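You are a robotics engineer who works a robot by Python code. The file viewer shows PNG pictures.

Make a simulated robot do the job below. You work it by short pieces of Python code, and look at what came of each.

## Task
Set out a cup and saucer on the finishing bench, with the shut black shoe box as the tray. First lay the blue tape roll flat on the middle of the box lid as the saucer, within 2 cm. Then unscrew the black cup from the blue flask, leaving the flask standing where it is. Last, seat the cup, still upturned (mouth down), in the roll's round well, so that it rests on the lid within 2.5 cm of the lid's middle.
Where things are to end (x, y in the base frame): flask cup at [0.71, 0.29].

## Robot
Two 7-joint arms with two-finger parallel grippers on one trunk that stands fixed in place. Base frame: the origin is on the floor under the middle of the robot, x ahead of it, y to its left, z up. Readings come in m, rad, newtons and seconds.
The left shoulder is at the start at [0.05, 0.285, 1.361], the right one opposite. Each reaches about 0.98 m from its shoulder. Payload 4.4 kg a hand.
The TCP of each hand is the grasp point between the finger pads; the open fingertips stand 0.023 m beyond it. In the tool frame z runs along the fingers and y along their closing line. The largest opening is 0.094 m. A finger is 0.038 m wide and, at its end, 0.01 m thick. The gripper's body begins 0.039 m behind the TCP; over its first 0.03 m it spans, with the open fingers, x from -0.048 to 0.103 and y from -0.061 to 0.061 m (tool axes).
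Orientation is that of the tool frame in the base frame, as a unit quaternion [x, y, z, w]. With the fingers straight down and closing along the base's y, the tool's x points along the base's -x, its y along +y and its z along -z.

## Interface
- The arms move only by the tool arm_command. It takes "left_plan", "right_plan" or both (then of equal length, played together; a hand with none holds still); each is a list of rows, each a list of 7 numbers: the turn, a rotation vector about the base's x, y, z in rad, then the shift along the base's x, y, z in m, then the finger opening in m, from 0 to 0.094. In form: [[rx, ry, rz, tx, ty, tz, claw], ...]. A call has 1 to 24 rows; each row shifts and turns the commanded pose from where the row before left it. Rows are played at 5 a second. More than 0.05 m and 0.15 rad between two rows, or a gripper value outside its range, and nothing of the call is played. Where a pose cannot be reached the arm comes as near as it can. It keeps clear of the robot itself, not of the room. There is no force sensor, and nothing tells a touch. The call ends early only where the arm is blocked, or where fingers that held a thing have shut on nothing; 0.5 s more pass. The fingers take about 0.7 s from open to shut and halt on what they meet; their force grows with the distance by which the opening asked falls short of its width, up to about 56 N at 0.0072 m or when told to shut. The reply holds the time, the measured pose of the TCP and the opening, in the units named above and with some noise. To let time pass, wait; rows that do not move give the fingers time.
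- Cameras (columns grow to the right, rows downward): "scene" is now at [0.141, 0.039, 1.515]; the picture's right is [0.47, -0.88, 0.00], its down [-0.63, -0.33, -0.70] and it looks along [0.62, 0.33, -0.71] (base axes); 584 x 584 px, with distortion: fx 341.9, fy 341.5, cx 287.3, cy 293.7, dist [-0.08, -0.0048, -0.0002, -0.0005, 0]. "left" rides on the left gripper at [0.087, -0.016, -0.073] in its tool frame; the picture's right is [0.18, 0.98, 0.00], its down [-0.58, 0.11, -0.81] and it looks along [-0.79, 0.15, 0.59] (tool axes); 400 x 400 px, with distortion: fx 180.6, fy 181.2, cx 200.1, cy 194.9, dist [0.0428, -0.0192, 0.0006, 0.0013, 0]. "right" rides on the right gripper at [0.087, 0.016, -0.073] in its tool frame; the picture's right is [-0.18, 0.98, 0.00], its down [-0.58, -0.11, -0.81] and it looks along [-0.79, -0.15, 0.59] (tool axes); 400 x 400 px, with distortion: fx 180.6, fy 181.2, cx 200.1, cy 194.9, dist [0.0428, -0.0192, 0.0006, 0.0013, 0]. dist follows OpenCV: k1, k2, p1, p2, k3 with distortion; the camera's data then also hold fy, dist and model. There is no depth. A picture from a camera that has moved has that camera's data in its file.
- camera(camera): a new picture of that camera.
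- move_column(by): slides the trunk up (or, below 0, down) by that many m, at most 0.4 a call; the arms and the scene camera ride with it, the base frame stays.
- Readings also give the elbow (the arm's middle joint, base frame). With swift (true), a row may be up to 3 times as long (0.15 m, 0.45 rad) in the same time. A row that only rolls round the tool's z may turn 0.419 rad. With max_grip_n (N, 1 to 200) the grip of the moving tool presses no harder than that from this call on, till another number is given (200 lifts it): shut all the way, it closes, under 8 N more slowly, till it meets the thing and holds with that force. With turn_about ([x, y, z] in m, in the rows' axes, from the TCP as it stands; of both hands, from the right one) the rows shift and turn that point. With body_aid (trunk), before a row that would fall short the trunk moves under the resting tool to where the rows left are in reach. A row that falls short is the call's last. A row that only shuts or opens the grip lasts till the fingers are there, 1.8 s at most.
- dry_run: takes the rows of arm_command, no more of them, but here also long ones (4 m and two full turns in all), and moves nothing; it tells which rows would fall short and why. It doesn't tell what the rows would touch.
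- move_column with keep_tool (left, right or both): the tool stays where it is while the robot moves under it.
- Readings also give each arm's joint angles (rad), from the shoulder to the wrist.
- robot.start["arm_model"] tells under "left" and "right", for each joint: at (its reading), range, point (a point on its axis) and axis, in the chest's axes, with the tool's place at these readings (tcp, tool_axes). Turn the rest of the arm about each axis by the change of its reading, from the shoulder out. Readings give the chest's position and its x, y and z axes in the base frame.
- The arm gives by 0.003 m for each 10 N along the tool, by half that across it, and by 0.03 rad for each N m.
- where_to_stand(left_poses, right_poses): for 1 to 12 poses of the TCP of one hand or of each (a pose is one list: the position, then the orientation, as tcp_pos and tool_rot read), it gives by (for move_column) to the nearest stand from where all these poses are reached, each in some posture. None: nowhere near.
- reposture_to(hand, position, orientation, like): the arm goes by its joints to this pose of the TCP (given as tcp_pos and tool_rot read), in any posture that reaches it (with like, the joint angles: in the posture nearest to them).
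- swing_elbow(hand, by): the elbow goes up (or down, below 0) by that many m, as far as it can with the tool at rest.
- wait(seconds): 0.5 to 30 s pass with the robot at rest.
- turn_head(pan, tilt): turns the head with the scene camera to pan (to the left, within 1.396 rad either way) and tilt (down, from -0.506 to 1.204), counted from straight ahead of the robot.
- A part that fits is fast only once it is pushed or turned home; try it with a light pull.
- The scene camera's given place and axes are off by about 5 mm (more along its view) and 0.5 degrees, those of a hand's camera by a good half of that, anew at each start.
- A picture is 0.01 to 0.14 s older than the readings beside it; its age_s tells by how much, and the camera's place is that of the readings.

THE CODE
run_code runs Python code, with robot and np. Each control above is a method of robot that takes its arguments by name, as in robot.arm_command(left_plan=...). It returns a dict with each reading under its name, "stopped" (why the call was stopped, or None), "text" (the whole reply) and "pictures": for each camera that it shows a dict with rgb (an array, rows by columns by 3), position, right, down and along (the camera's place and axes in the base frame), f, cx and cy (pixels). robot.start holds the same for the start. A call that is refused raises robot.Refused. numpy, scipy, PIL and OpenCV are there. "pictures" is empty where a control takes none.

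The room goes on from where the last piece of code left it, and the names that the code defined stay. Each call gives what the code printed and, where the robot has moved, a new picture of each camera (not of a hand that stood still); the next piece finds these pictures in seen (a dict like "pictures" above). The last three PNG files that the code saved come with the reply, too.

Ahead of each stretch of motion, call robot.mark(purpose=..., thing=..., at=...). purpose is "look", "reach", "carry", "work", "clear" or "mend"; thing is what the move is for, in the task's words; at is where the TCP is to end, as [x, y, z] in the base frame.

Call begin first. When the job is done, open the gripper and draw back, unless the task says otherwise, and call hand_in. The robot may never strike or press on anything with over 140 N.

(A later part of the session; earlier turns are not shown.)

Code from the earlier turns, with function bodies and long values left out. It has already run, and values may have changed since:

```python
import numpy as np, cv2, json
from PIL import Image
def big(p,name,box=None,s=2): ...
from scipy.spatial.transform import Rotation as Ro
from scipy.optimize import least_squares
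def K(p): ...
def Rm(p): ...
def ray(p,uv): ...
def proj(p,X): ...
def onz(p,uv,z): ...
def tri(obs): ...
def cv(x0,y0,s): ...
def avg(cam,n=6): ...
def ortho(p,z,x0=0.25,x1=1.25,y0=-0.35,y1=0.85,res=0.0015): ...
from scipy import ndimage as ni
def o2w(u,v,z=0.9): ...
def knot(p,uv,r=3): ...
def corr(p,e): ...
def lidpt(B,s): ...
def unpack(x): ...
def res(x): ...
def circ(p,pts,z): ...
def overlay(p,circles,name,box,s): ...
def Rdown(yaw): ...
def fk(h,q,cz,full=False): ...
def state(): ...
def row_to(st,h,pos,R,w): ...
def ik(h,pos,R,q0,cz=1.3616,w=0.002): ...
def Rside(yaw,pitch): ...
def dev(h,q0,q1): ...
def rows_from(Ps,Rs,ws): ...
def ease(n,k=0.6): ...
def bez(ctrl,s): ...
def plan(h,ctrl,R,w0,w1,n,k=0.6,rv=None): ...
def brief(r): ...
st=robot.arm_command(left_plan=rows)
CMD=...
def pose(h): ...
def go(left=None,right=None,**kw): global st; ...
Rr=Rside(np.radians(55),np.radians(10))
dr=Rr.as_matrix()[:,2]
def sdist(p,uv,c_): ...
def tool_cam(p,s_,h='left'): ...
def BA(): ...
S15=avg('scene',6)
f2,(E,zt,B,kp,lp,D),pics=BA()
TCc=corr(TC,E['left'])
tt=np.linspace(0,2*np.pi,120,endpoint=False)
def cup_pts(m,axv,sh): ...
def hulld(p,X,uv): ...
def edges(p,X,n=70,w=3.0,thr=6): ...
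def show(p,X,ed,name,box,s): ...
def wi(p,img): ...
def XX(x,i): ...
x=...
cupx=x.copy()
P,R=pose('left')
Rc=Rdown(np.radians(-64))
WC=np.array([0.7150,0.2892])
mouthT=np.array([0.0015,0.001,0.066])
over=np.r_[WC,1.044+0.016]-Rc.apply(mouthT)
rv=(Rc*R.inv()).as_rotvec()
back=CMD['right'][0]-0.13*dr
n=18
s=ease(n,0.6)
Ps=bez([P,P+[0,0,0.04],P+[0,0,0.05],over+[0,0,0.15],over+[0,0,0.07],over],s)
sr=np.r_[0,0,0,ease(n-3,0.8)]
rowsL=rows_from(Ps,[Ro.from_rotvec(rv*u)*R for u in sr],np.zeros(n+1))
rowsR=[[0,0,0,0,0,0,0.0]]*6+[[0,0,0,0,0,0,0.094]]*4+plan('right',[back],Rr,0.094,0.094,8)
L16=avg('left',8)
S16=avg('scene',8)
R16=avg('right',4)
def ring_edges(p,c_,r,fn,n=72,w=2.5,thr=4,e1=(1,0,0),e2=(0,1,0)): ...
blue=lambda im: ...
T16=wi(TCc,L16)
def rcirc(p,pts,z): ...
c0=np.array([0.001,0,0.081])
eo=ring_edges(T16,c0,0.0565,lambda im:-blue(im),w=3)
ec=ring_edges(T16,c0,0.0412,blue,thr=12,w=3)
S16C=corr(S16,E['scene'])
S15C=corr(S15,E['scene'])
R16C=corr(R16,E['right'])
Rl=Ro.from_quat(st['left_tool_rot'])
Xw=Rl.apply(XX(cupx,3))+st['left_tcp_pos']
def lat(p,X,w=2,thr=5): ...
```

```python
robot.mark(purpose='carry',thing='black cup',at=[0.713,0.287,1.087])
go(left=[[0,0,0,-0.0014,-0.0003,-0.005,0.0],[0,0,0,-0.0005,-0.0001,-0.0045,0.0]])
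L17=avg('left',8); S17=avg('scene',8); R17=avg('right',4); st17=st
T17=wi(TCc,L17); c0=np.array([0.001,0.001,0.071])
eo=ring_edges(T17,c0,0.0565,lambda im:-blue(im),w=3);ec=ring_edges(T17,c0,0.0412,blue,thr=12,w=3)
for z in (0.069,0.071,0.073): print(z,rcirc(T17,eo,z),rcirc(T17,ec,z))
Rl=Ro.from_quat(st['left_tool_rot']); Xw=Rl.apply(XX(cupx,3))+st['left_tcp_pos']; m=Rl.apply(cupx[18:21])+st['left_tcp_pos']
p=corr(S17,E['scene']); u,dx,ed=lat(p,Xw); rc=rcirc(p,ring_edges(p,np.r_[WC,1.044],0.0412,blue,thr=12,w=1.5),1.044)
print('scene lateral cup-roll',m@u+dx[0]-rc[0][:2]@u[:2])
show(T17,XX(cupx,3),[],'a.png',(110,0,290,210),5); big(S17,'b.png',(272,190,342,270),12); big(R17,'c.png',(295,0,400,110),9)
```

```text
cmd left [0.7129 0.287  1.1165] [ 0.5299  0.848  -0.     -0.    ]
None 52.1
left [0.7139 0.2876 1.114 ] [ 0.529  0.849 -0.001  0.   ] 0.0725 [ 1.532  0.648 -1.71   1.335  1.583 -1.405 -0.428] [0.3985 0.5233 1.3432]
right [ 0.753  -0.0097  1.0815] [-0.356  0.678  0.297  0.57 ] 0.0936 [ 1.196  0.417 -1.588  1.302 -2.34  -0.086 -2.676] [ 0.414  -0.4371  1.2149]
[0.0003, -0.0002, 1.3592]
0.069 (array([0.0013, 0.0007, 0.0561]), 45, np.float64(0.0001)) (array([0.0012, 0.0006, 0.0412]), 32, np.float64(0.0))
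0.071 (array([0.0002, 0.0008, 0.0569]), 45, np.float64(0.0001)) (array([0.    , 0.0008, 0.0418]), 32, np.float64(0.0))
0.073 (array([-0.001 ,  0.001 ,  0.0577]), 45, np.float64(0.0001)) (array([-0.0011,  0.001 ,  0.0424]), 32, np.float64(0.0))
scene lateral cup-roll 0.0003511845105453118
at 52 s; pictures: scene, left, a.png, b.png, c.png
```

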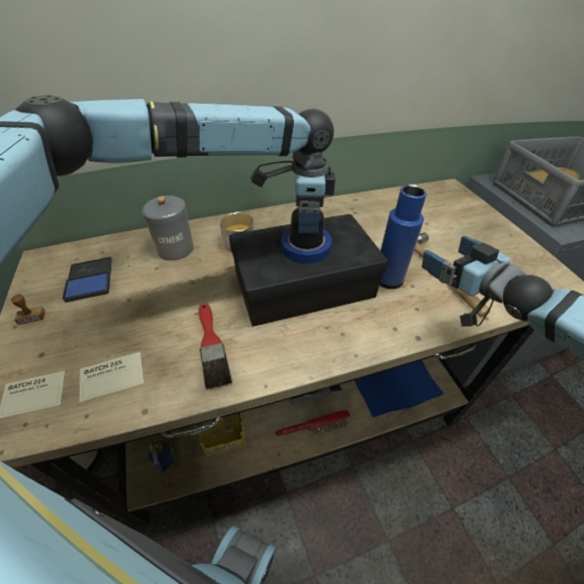

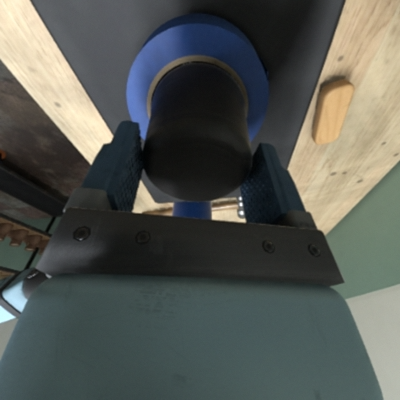

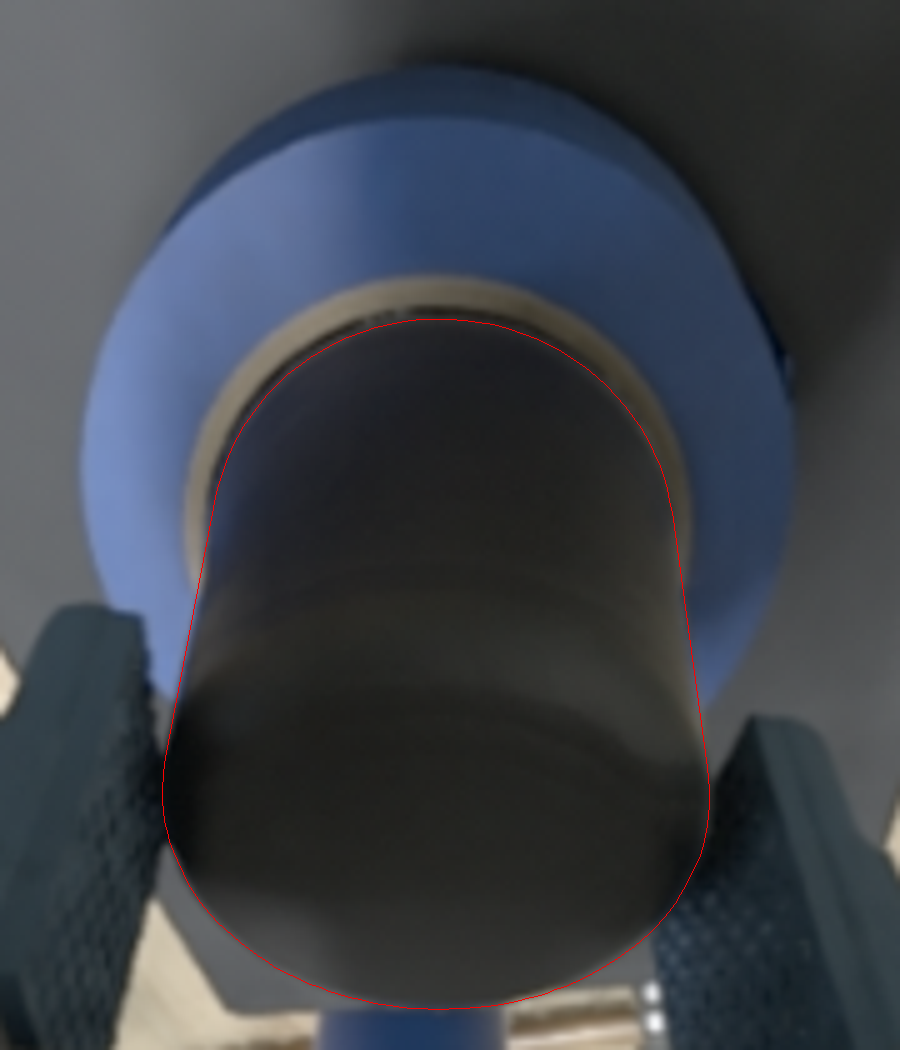

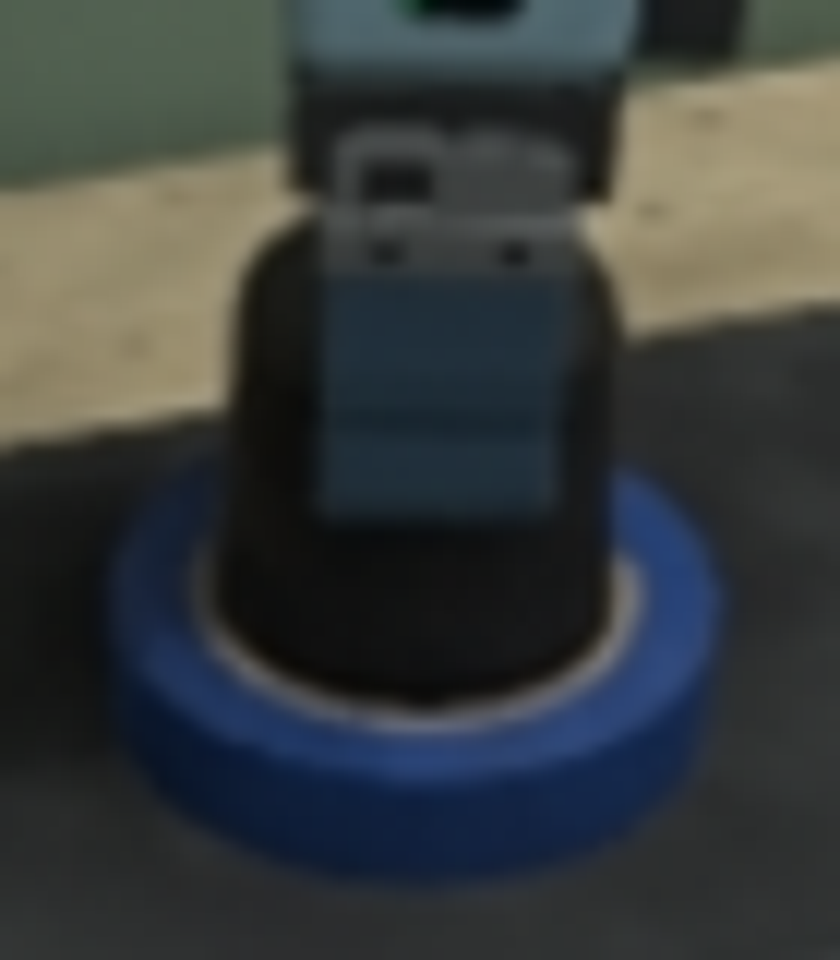

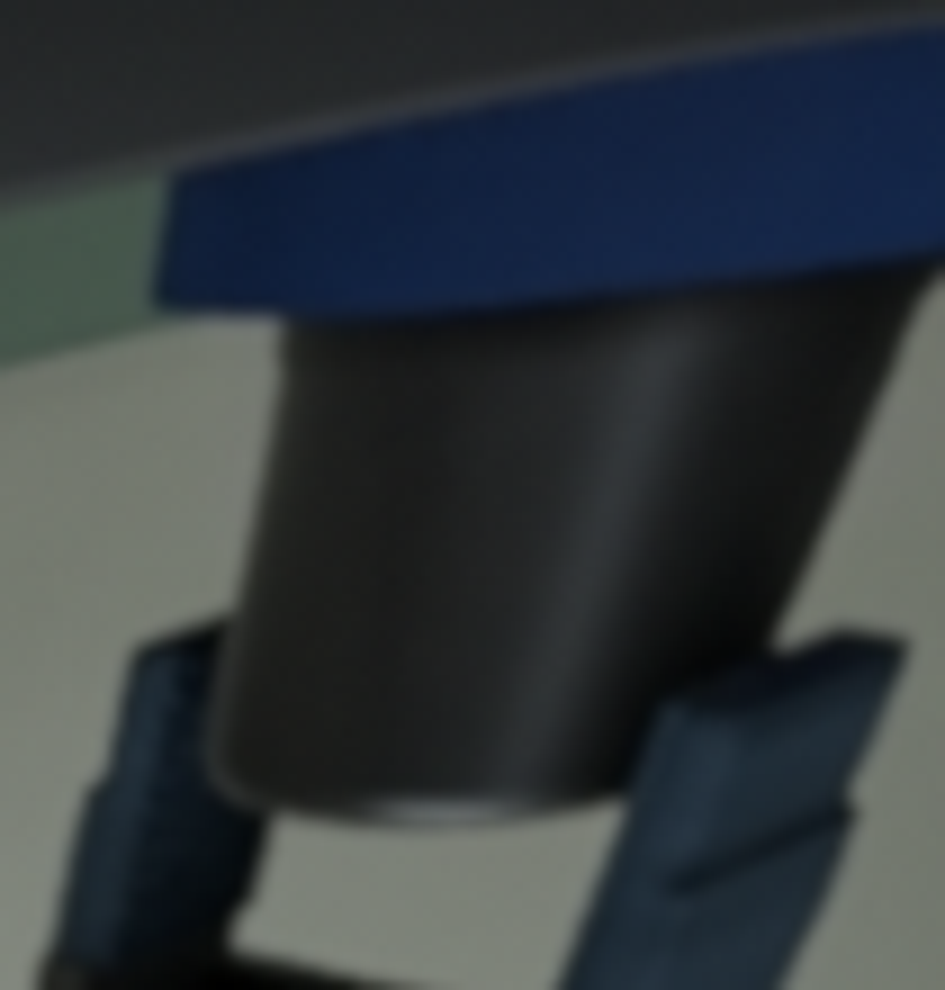

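```python
go(left=[[0,0,0,-0.0004,-0.0004,-0.002,0.0],[0,0,0,0,0,-0.003,0.0],[0,0,0,0,0,-0.003,0.0]])
L18=avg('left',6); T18=wi(TCc,L18); c0=np.array([0.001,0.001,0.063])
eo=ring_edges(T18,c0,0.0565,lambda im:-blue(im),w=4);ec=ring_edges(T18,c0,0.0412,blue,thr=12,w=4)
for z in (0.060,0.062,0.064,0.066): print(z,rcirc(T18,eo,z),rcirc(T18,ec,z))
show(T18,XX(cupx,3),[],'a.png',(110,0,290,210),5)
```

```text
cmd left [0.7125 0.2866 1.1085] [ 0.5299  0.848  -0.     -0.    ]
None 53.0
left [0.7131 0.2856 1.1075] [ 0.529  0.849 -0.001  0.   ] 0.0725 [ 1.522  0.646 -1.712  1.333  1.576 -1.396 -0.426] [0.397  0.5218 1.3386]
right [ 0.7529 -0.0098  1.0816] [-0.356  0.678  0.297  0.57 ] 0.0936 [ 1.196  0.417 -1.588  1.302 -2.34  -0.086 -2.676] [ 0.414  -0.4371  1.2149]
[0.0001, -0.0002, 1.3592]
0.06 (array([0.0028, 0.0014, 0.0553]), 43, np.float64(0.0001)) (array([0.0028, 0.0014, 0.0406]), 38, np.float64(0.0))
0.062 (array([0.0016, 0.0016, 0.0562]), 43, np.float64(0.0001)) (array([0.0015, 0.0016, 0.0412]), 38, np.float64(0.0))
0.064 (array([0.0004, 0.0018, 0.057 ]), 43, np.float64(0.0001)) (array([0.0003, 0.0018, 0.0418]), 38, np.float64(0.0))
0.066 (array([-0.0009,  0.0021,  0.0578]), 43, np.float64(0.0001)) (array([-0.0009,  0.0021,  0.0424]), 38, np.float64(0.0))
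at 53 s; pictures: scene, left, a.png
```

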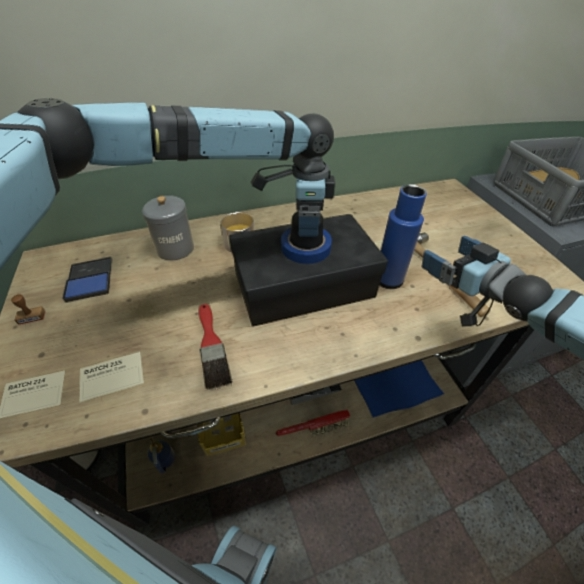

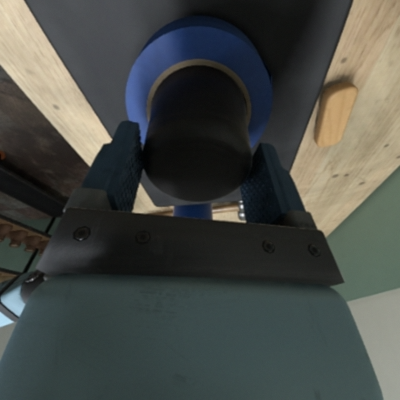

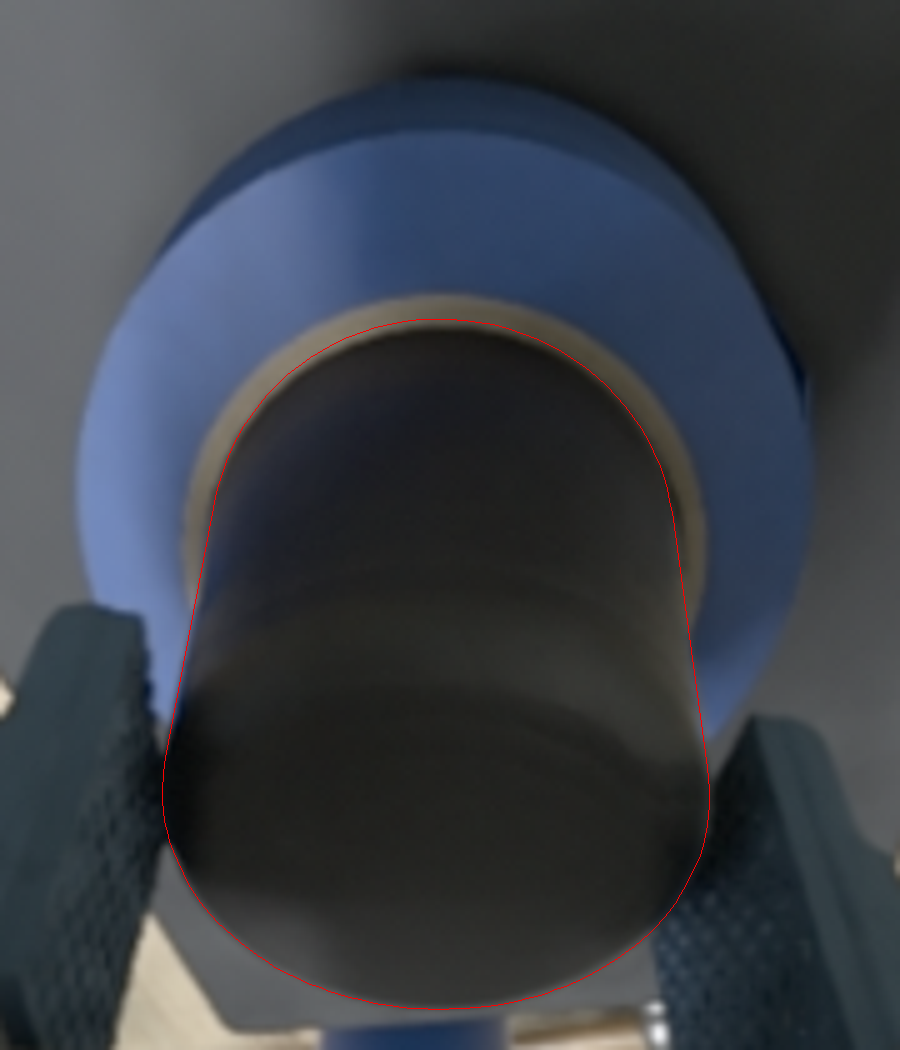

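```python
go(left=[[0,0,0,0,0,-d_,0.0] for d_ in (0.005,0.007,0.006,0.003,0.002)])
L19=avg('left',6); T19=wi(TCc,L19); c0=np.array([0.001,0.001,0.043])
eo=ring_edges(T19,c0,0.0565,lambda im:-blue(im),w=4);ec=ring_edges(T19,c0,0.0412,blue,thr=12,w=4)
for z in (0.040,0.042,0.044,0.046): print(z,rcirc(T19,eo,z),rcirc(T19,ec,z))
print(L18['position'],L19['position'])
show(T19,XX(cupx,3),[],'a.png',(110,0,290,210),5)
```

```text
cmd left [0.7125 0.2866 1.0855] [ 0.5299  0.848  -0.     -0.    ]
None 54.3
left [0.7129 0.2873 1.0883] [ 0.529  0.849 -0.003 -0.001] 0.0725 [ 1.492  0.639 -1.71   1.316  1.564 -1.375 -0.435] [0.3992 0.5172 1.3259]
right [ 0.7518 -0.0093  1.0829] [-0.356  0.678  0.297  0.57 ] 0.0936 [ 1.196  0.417 -1.588  1.302 -2.34  -0.086 -2.676] [ 0.414  -0.4371  1.2149]
[-0.0004, -0.0004, 1.3595]
0.04 (array([0.0039, 0.0012, 0.0545]), 34, np.float64(0.0001)) (array([0.004 , 0.0011, 0.0399]), 32, np.float64(0.0))
0.042 (array([0.0025, 0.0014, 0.0554]), 34, np.float64(0.0001)) (array([0.0026, 0.0013, 0.0406]), 32, np.float64(0.0))
0.044 (array([0.0011, 0.0017, 0.0564]), 34, np.float64(0.0001)) (array([0.0012, 0.0016, 0.0413]), 32, np.float64(0.0))
0.046 (array([-0.0003,  0.0019,  0.0574]), 34, np.float64(0.0001)) (array([-0.0002,  0.0018,  0.042 ]), 32, np.float64(0.0))
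[0.6615 0.3581 1.1803] [0.6616 0.3588 1.1608]
at 54 s; pictures: scene, left, a.png
```

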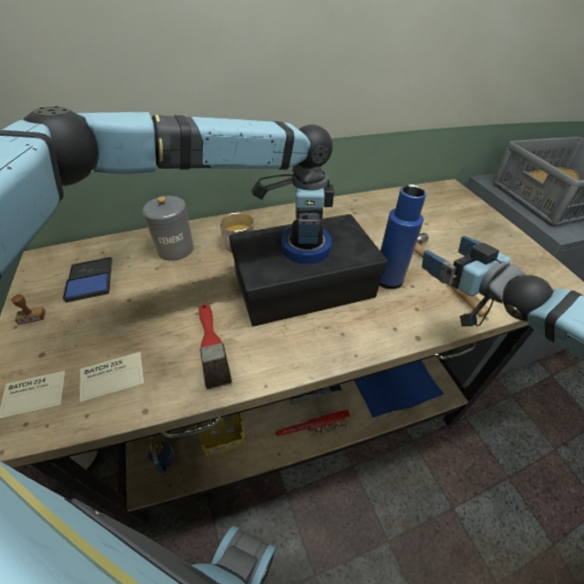

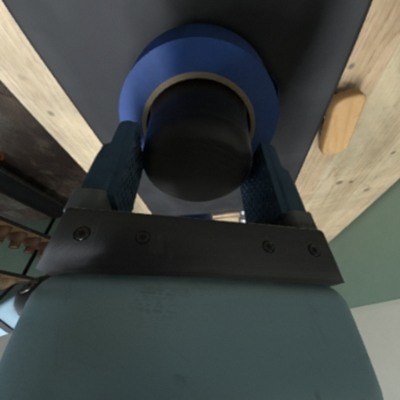

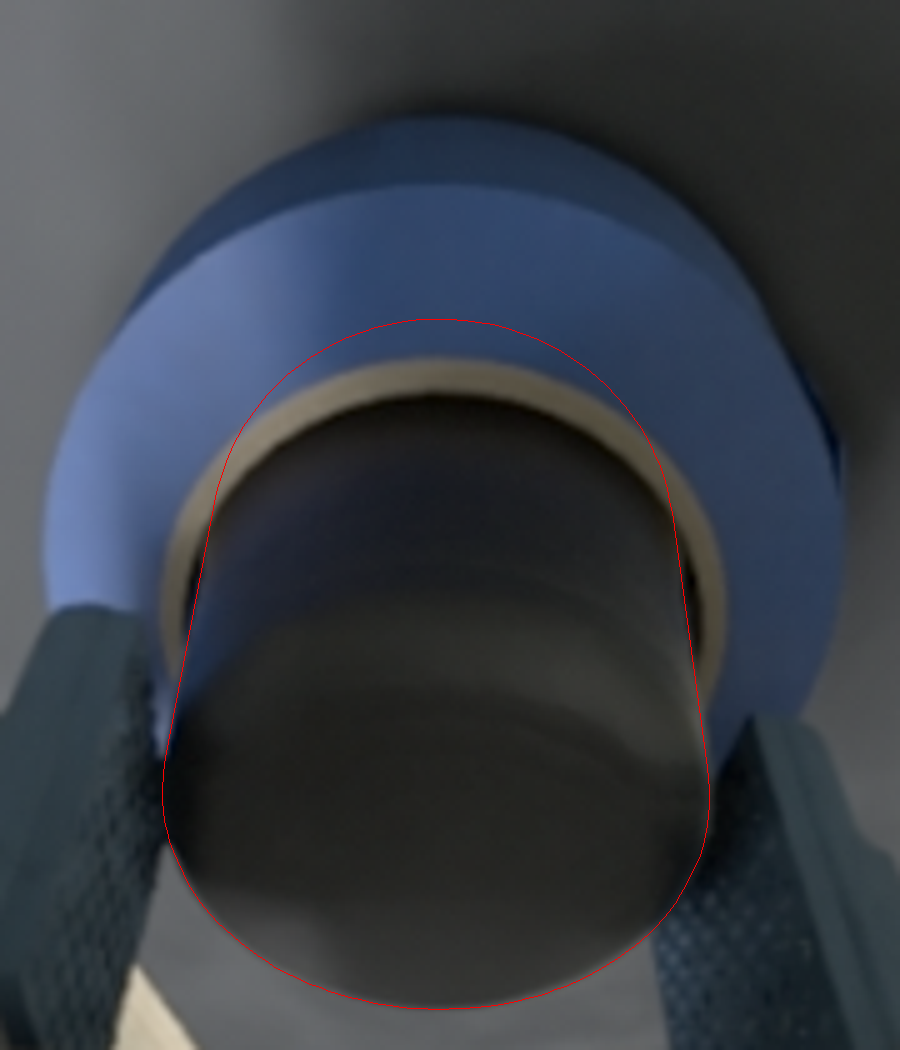

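```python
P,R=pose('left'); end=P+[-0.07,0.02,0.15]
robot.mark(purpose='clear',thing='black cup',at=end.tolist())
go(left=[[0,0,0,0,0,0,0.094]]+plan('left',[P+[0,0,0.07],P+[0,0,0.12],end],R,0.094,0.094,8))
S20=avg('scene',8); L20=avg('left',4); R20=avg('right',4); p=corr(S20,E['scene'])
rc=rcirc(p,ring_edges(p,np.r_[WC,1.044],0.0412,blue,thr=12,w=1.5),1.044); print('roll',rc,'lid',B[:2])
Xc=cup_pts([rc[0][0],rc[0][1],1.020],[0,0,1],[0.037,0.034,0.0655,0.008]); print(lat(p,Xc)[1])
show(p,Xc,[],'a.png',(220,170,440,340),5)
overlay(p,[(0.8335,0.1015,0.90,0.037)],'b.png',(360,170,450,300),6); big(R20,'c.png',(280,0,400,110),6)
```

```text
cmd left [0.6425 0.3066 1.2355] [ 0.5299  0.848  -0.     -0.    ]
None 57.0
left [0.6413 0.3065 1.2348] [0.529 0.849 0.    0.002] 0.0943 [ 1.702  0.822 -1.669  1.625  1.658 -1.562 -0.316] [0.35   0.5799 1.3965]
right [ 0.7523 -0.0088  1.0824] [-0.356  0.678  0.297  0.57 ] 0.0936 [ 1.197  0.417 -1.592  1.3   -2.325 -0.087 -2.69 ] [ 0.4147 -0.4395  1.2155]
[-0.0002, -0.0001, 1.3607]
roll (array([0.7141, 0.2889, 0.0419]), 50, np.float64(0.0002)) lid [0.7157 0.2897]
[-0.0006 -0.0004 -0.0001]
at 57 s; pictures: scene, left, a.png, b.png, c.png
```

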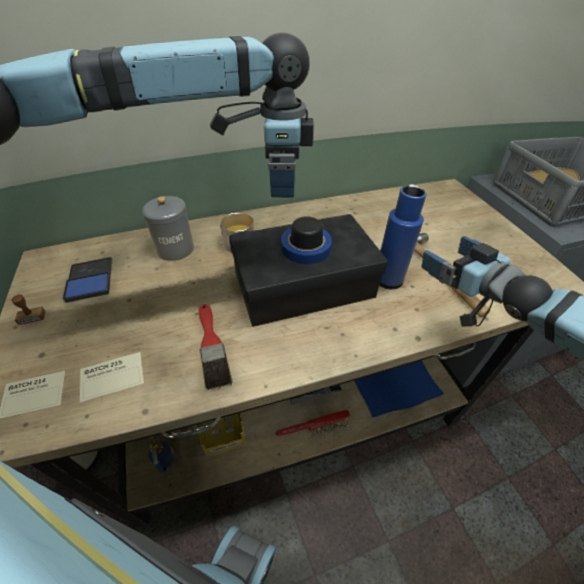

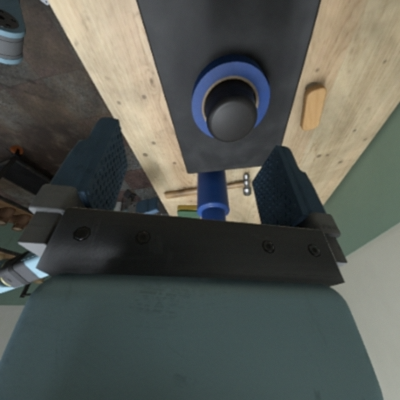

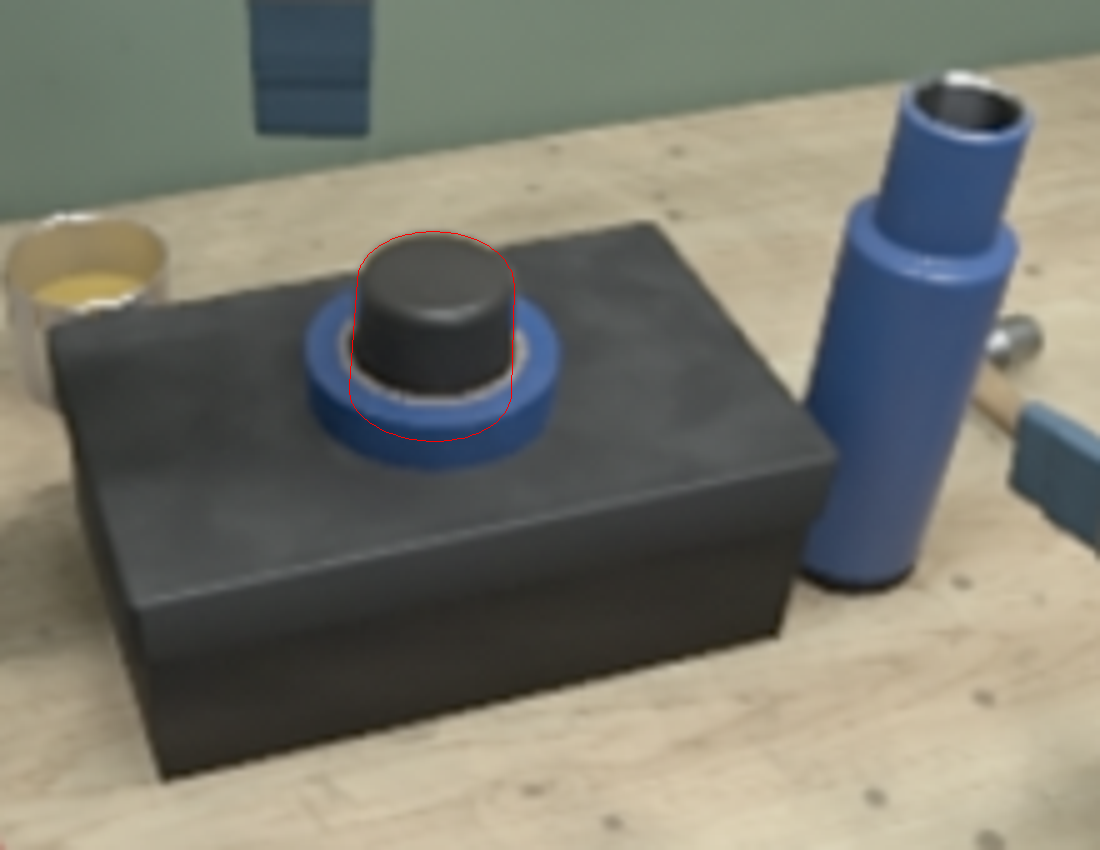

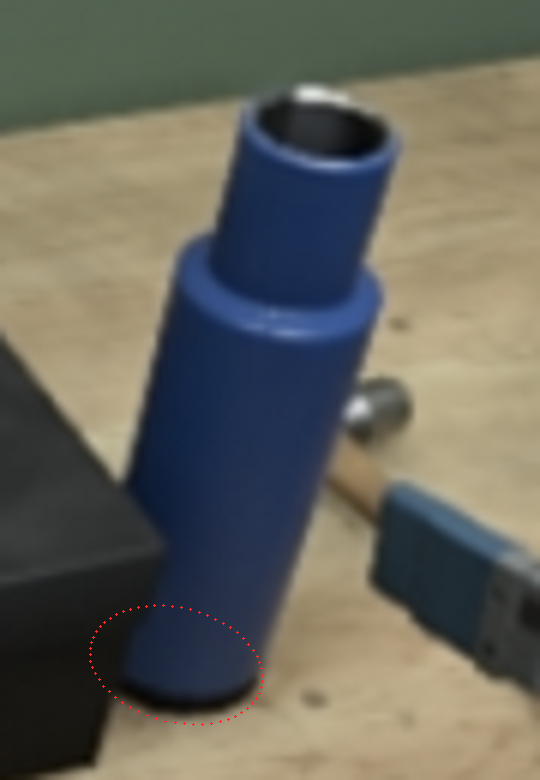

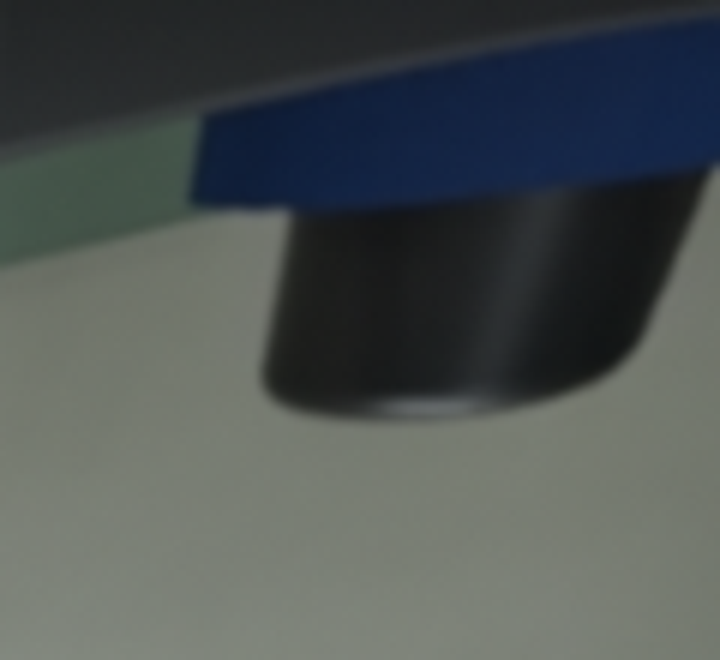

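Request:
hand_in()

```text
Handed in.
```

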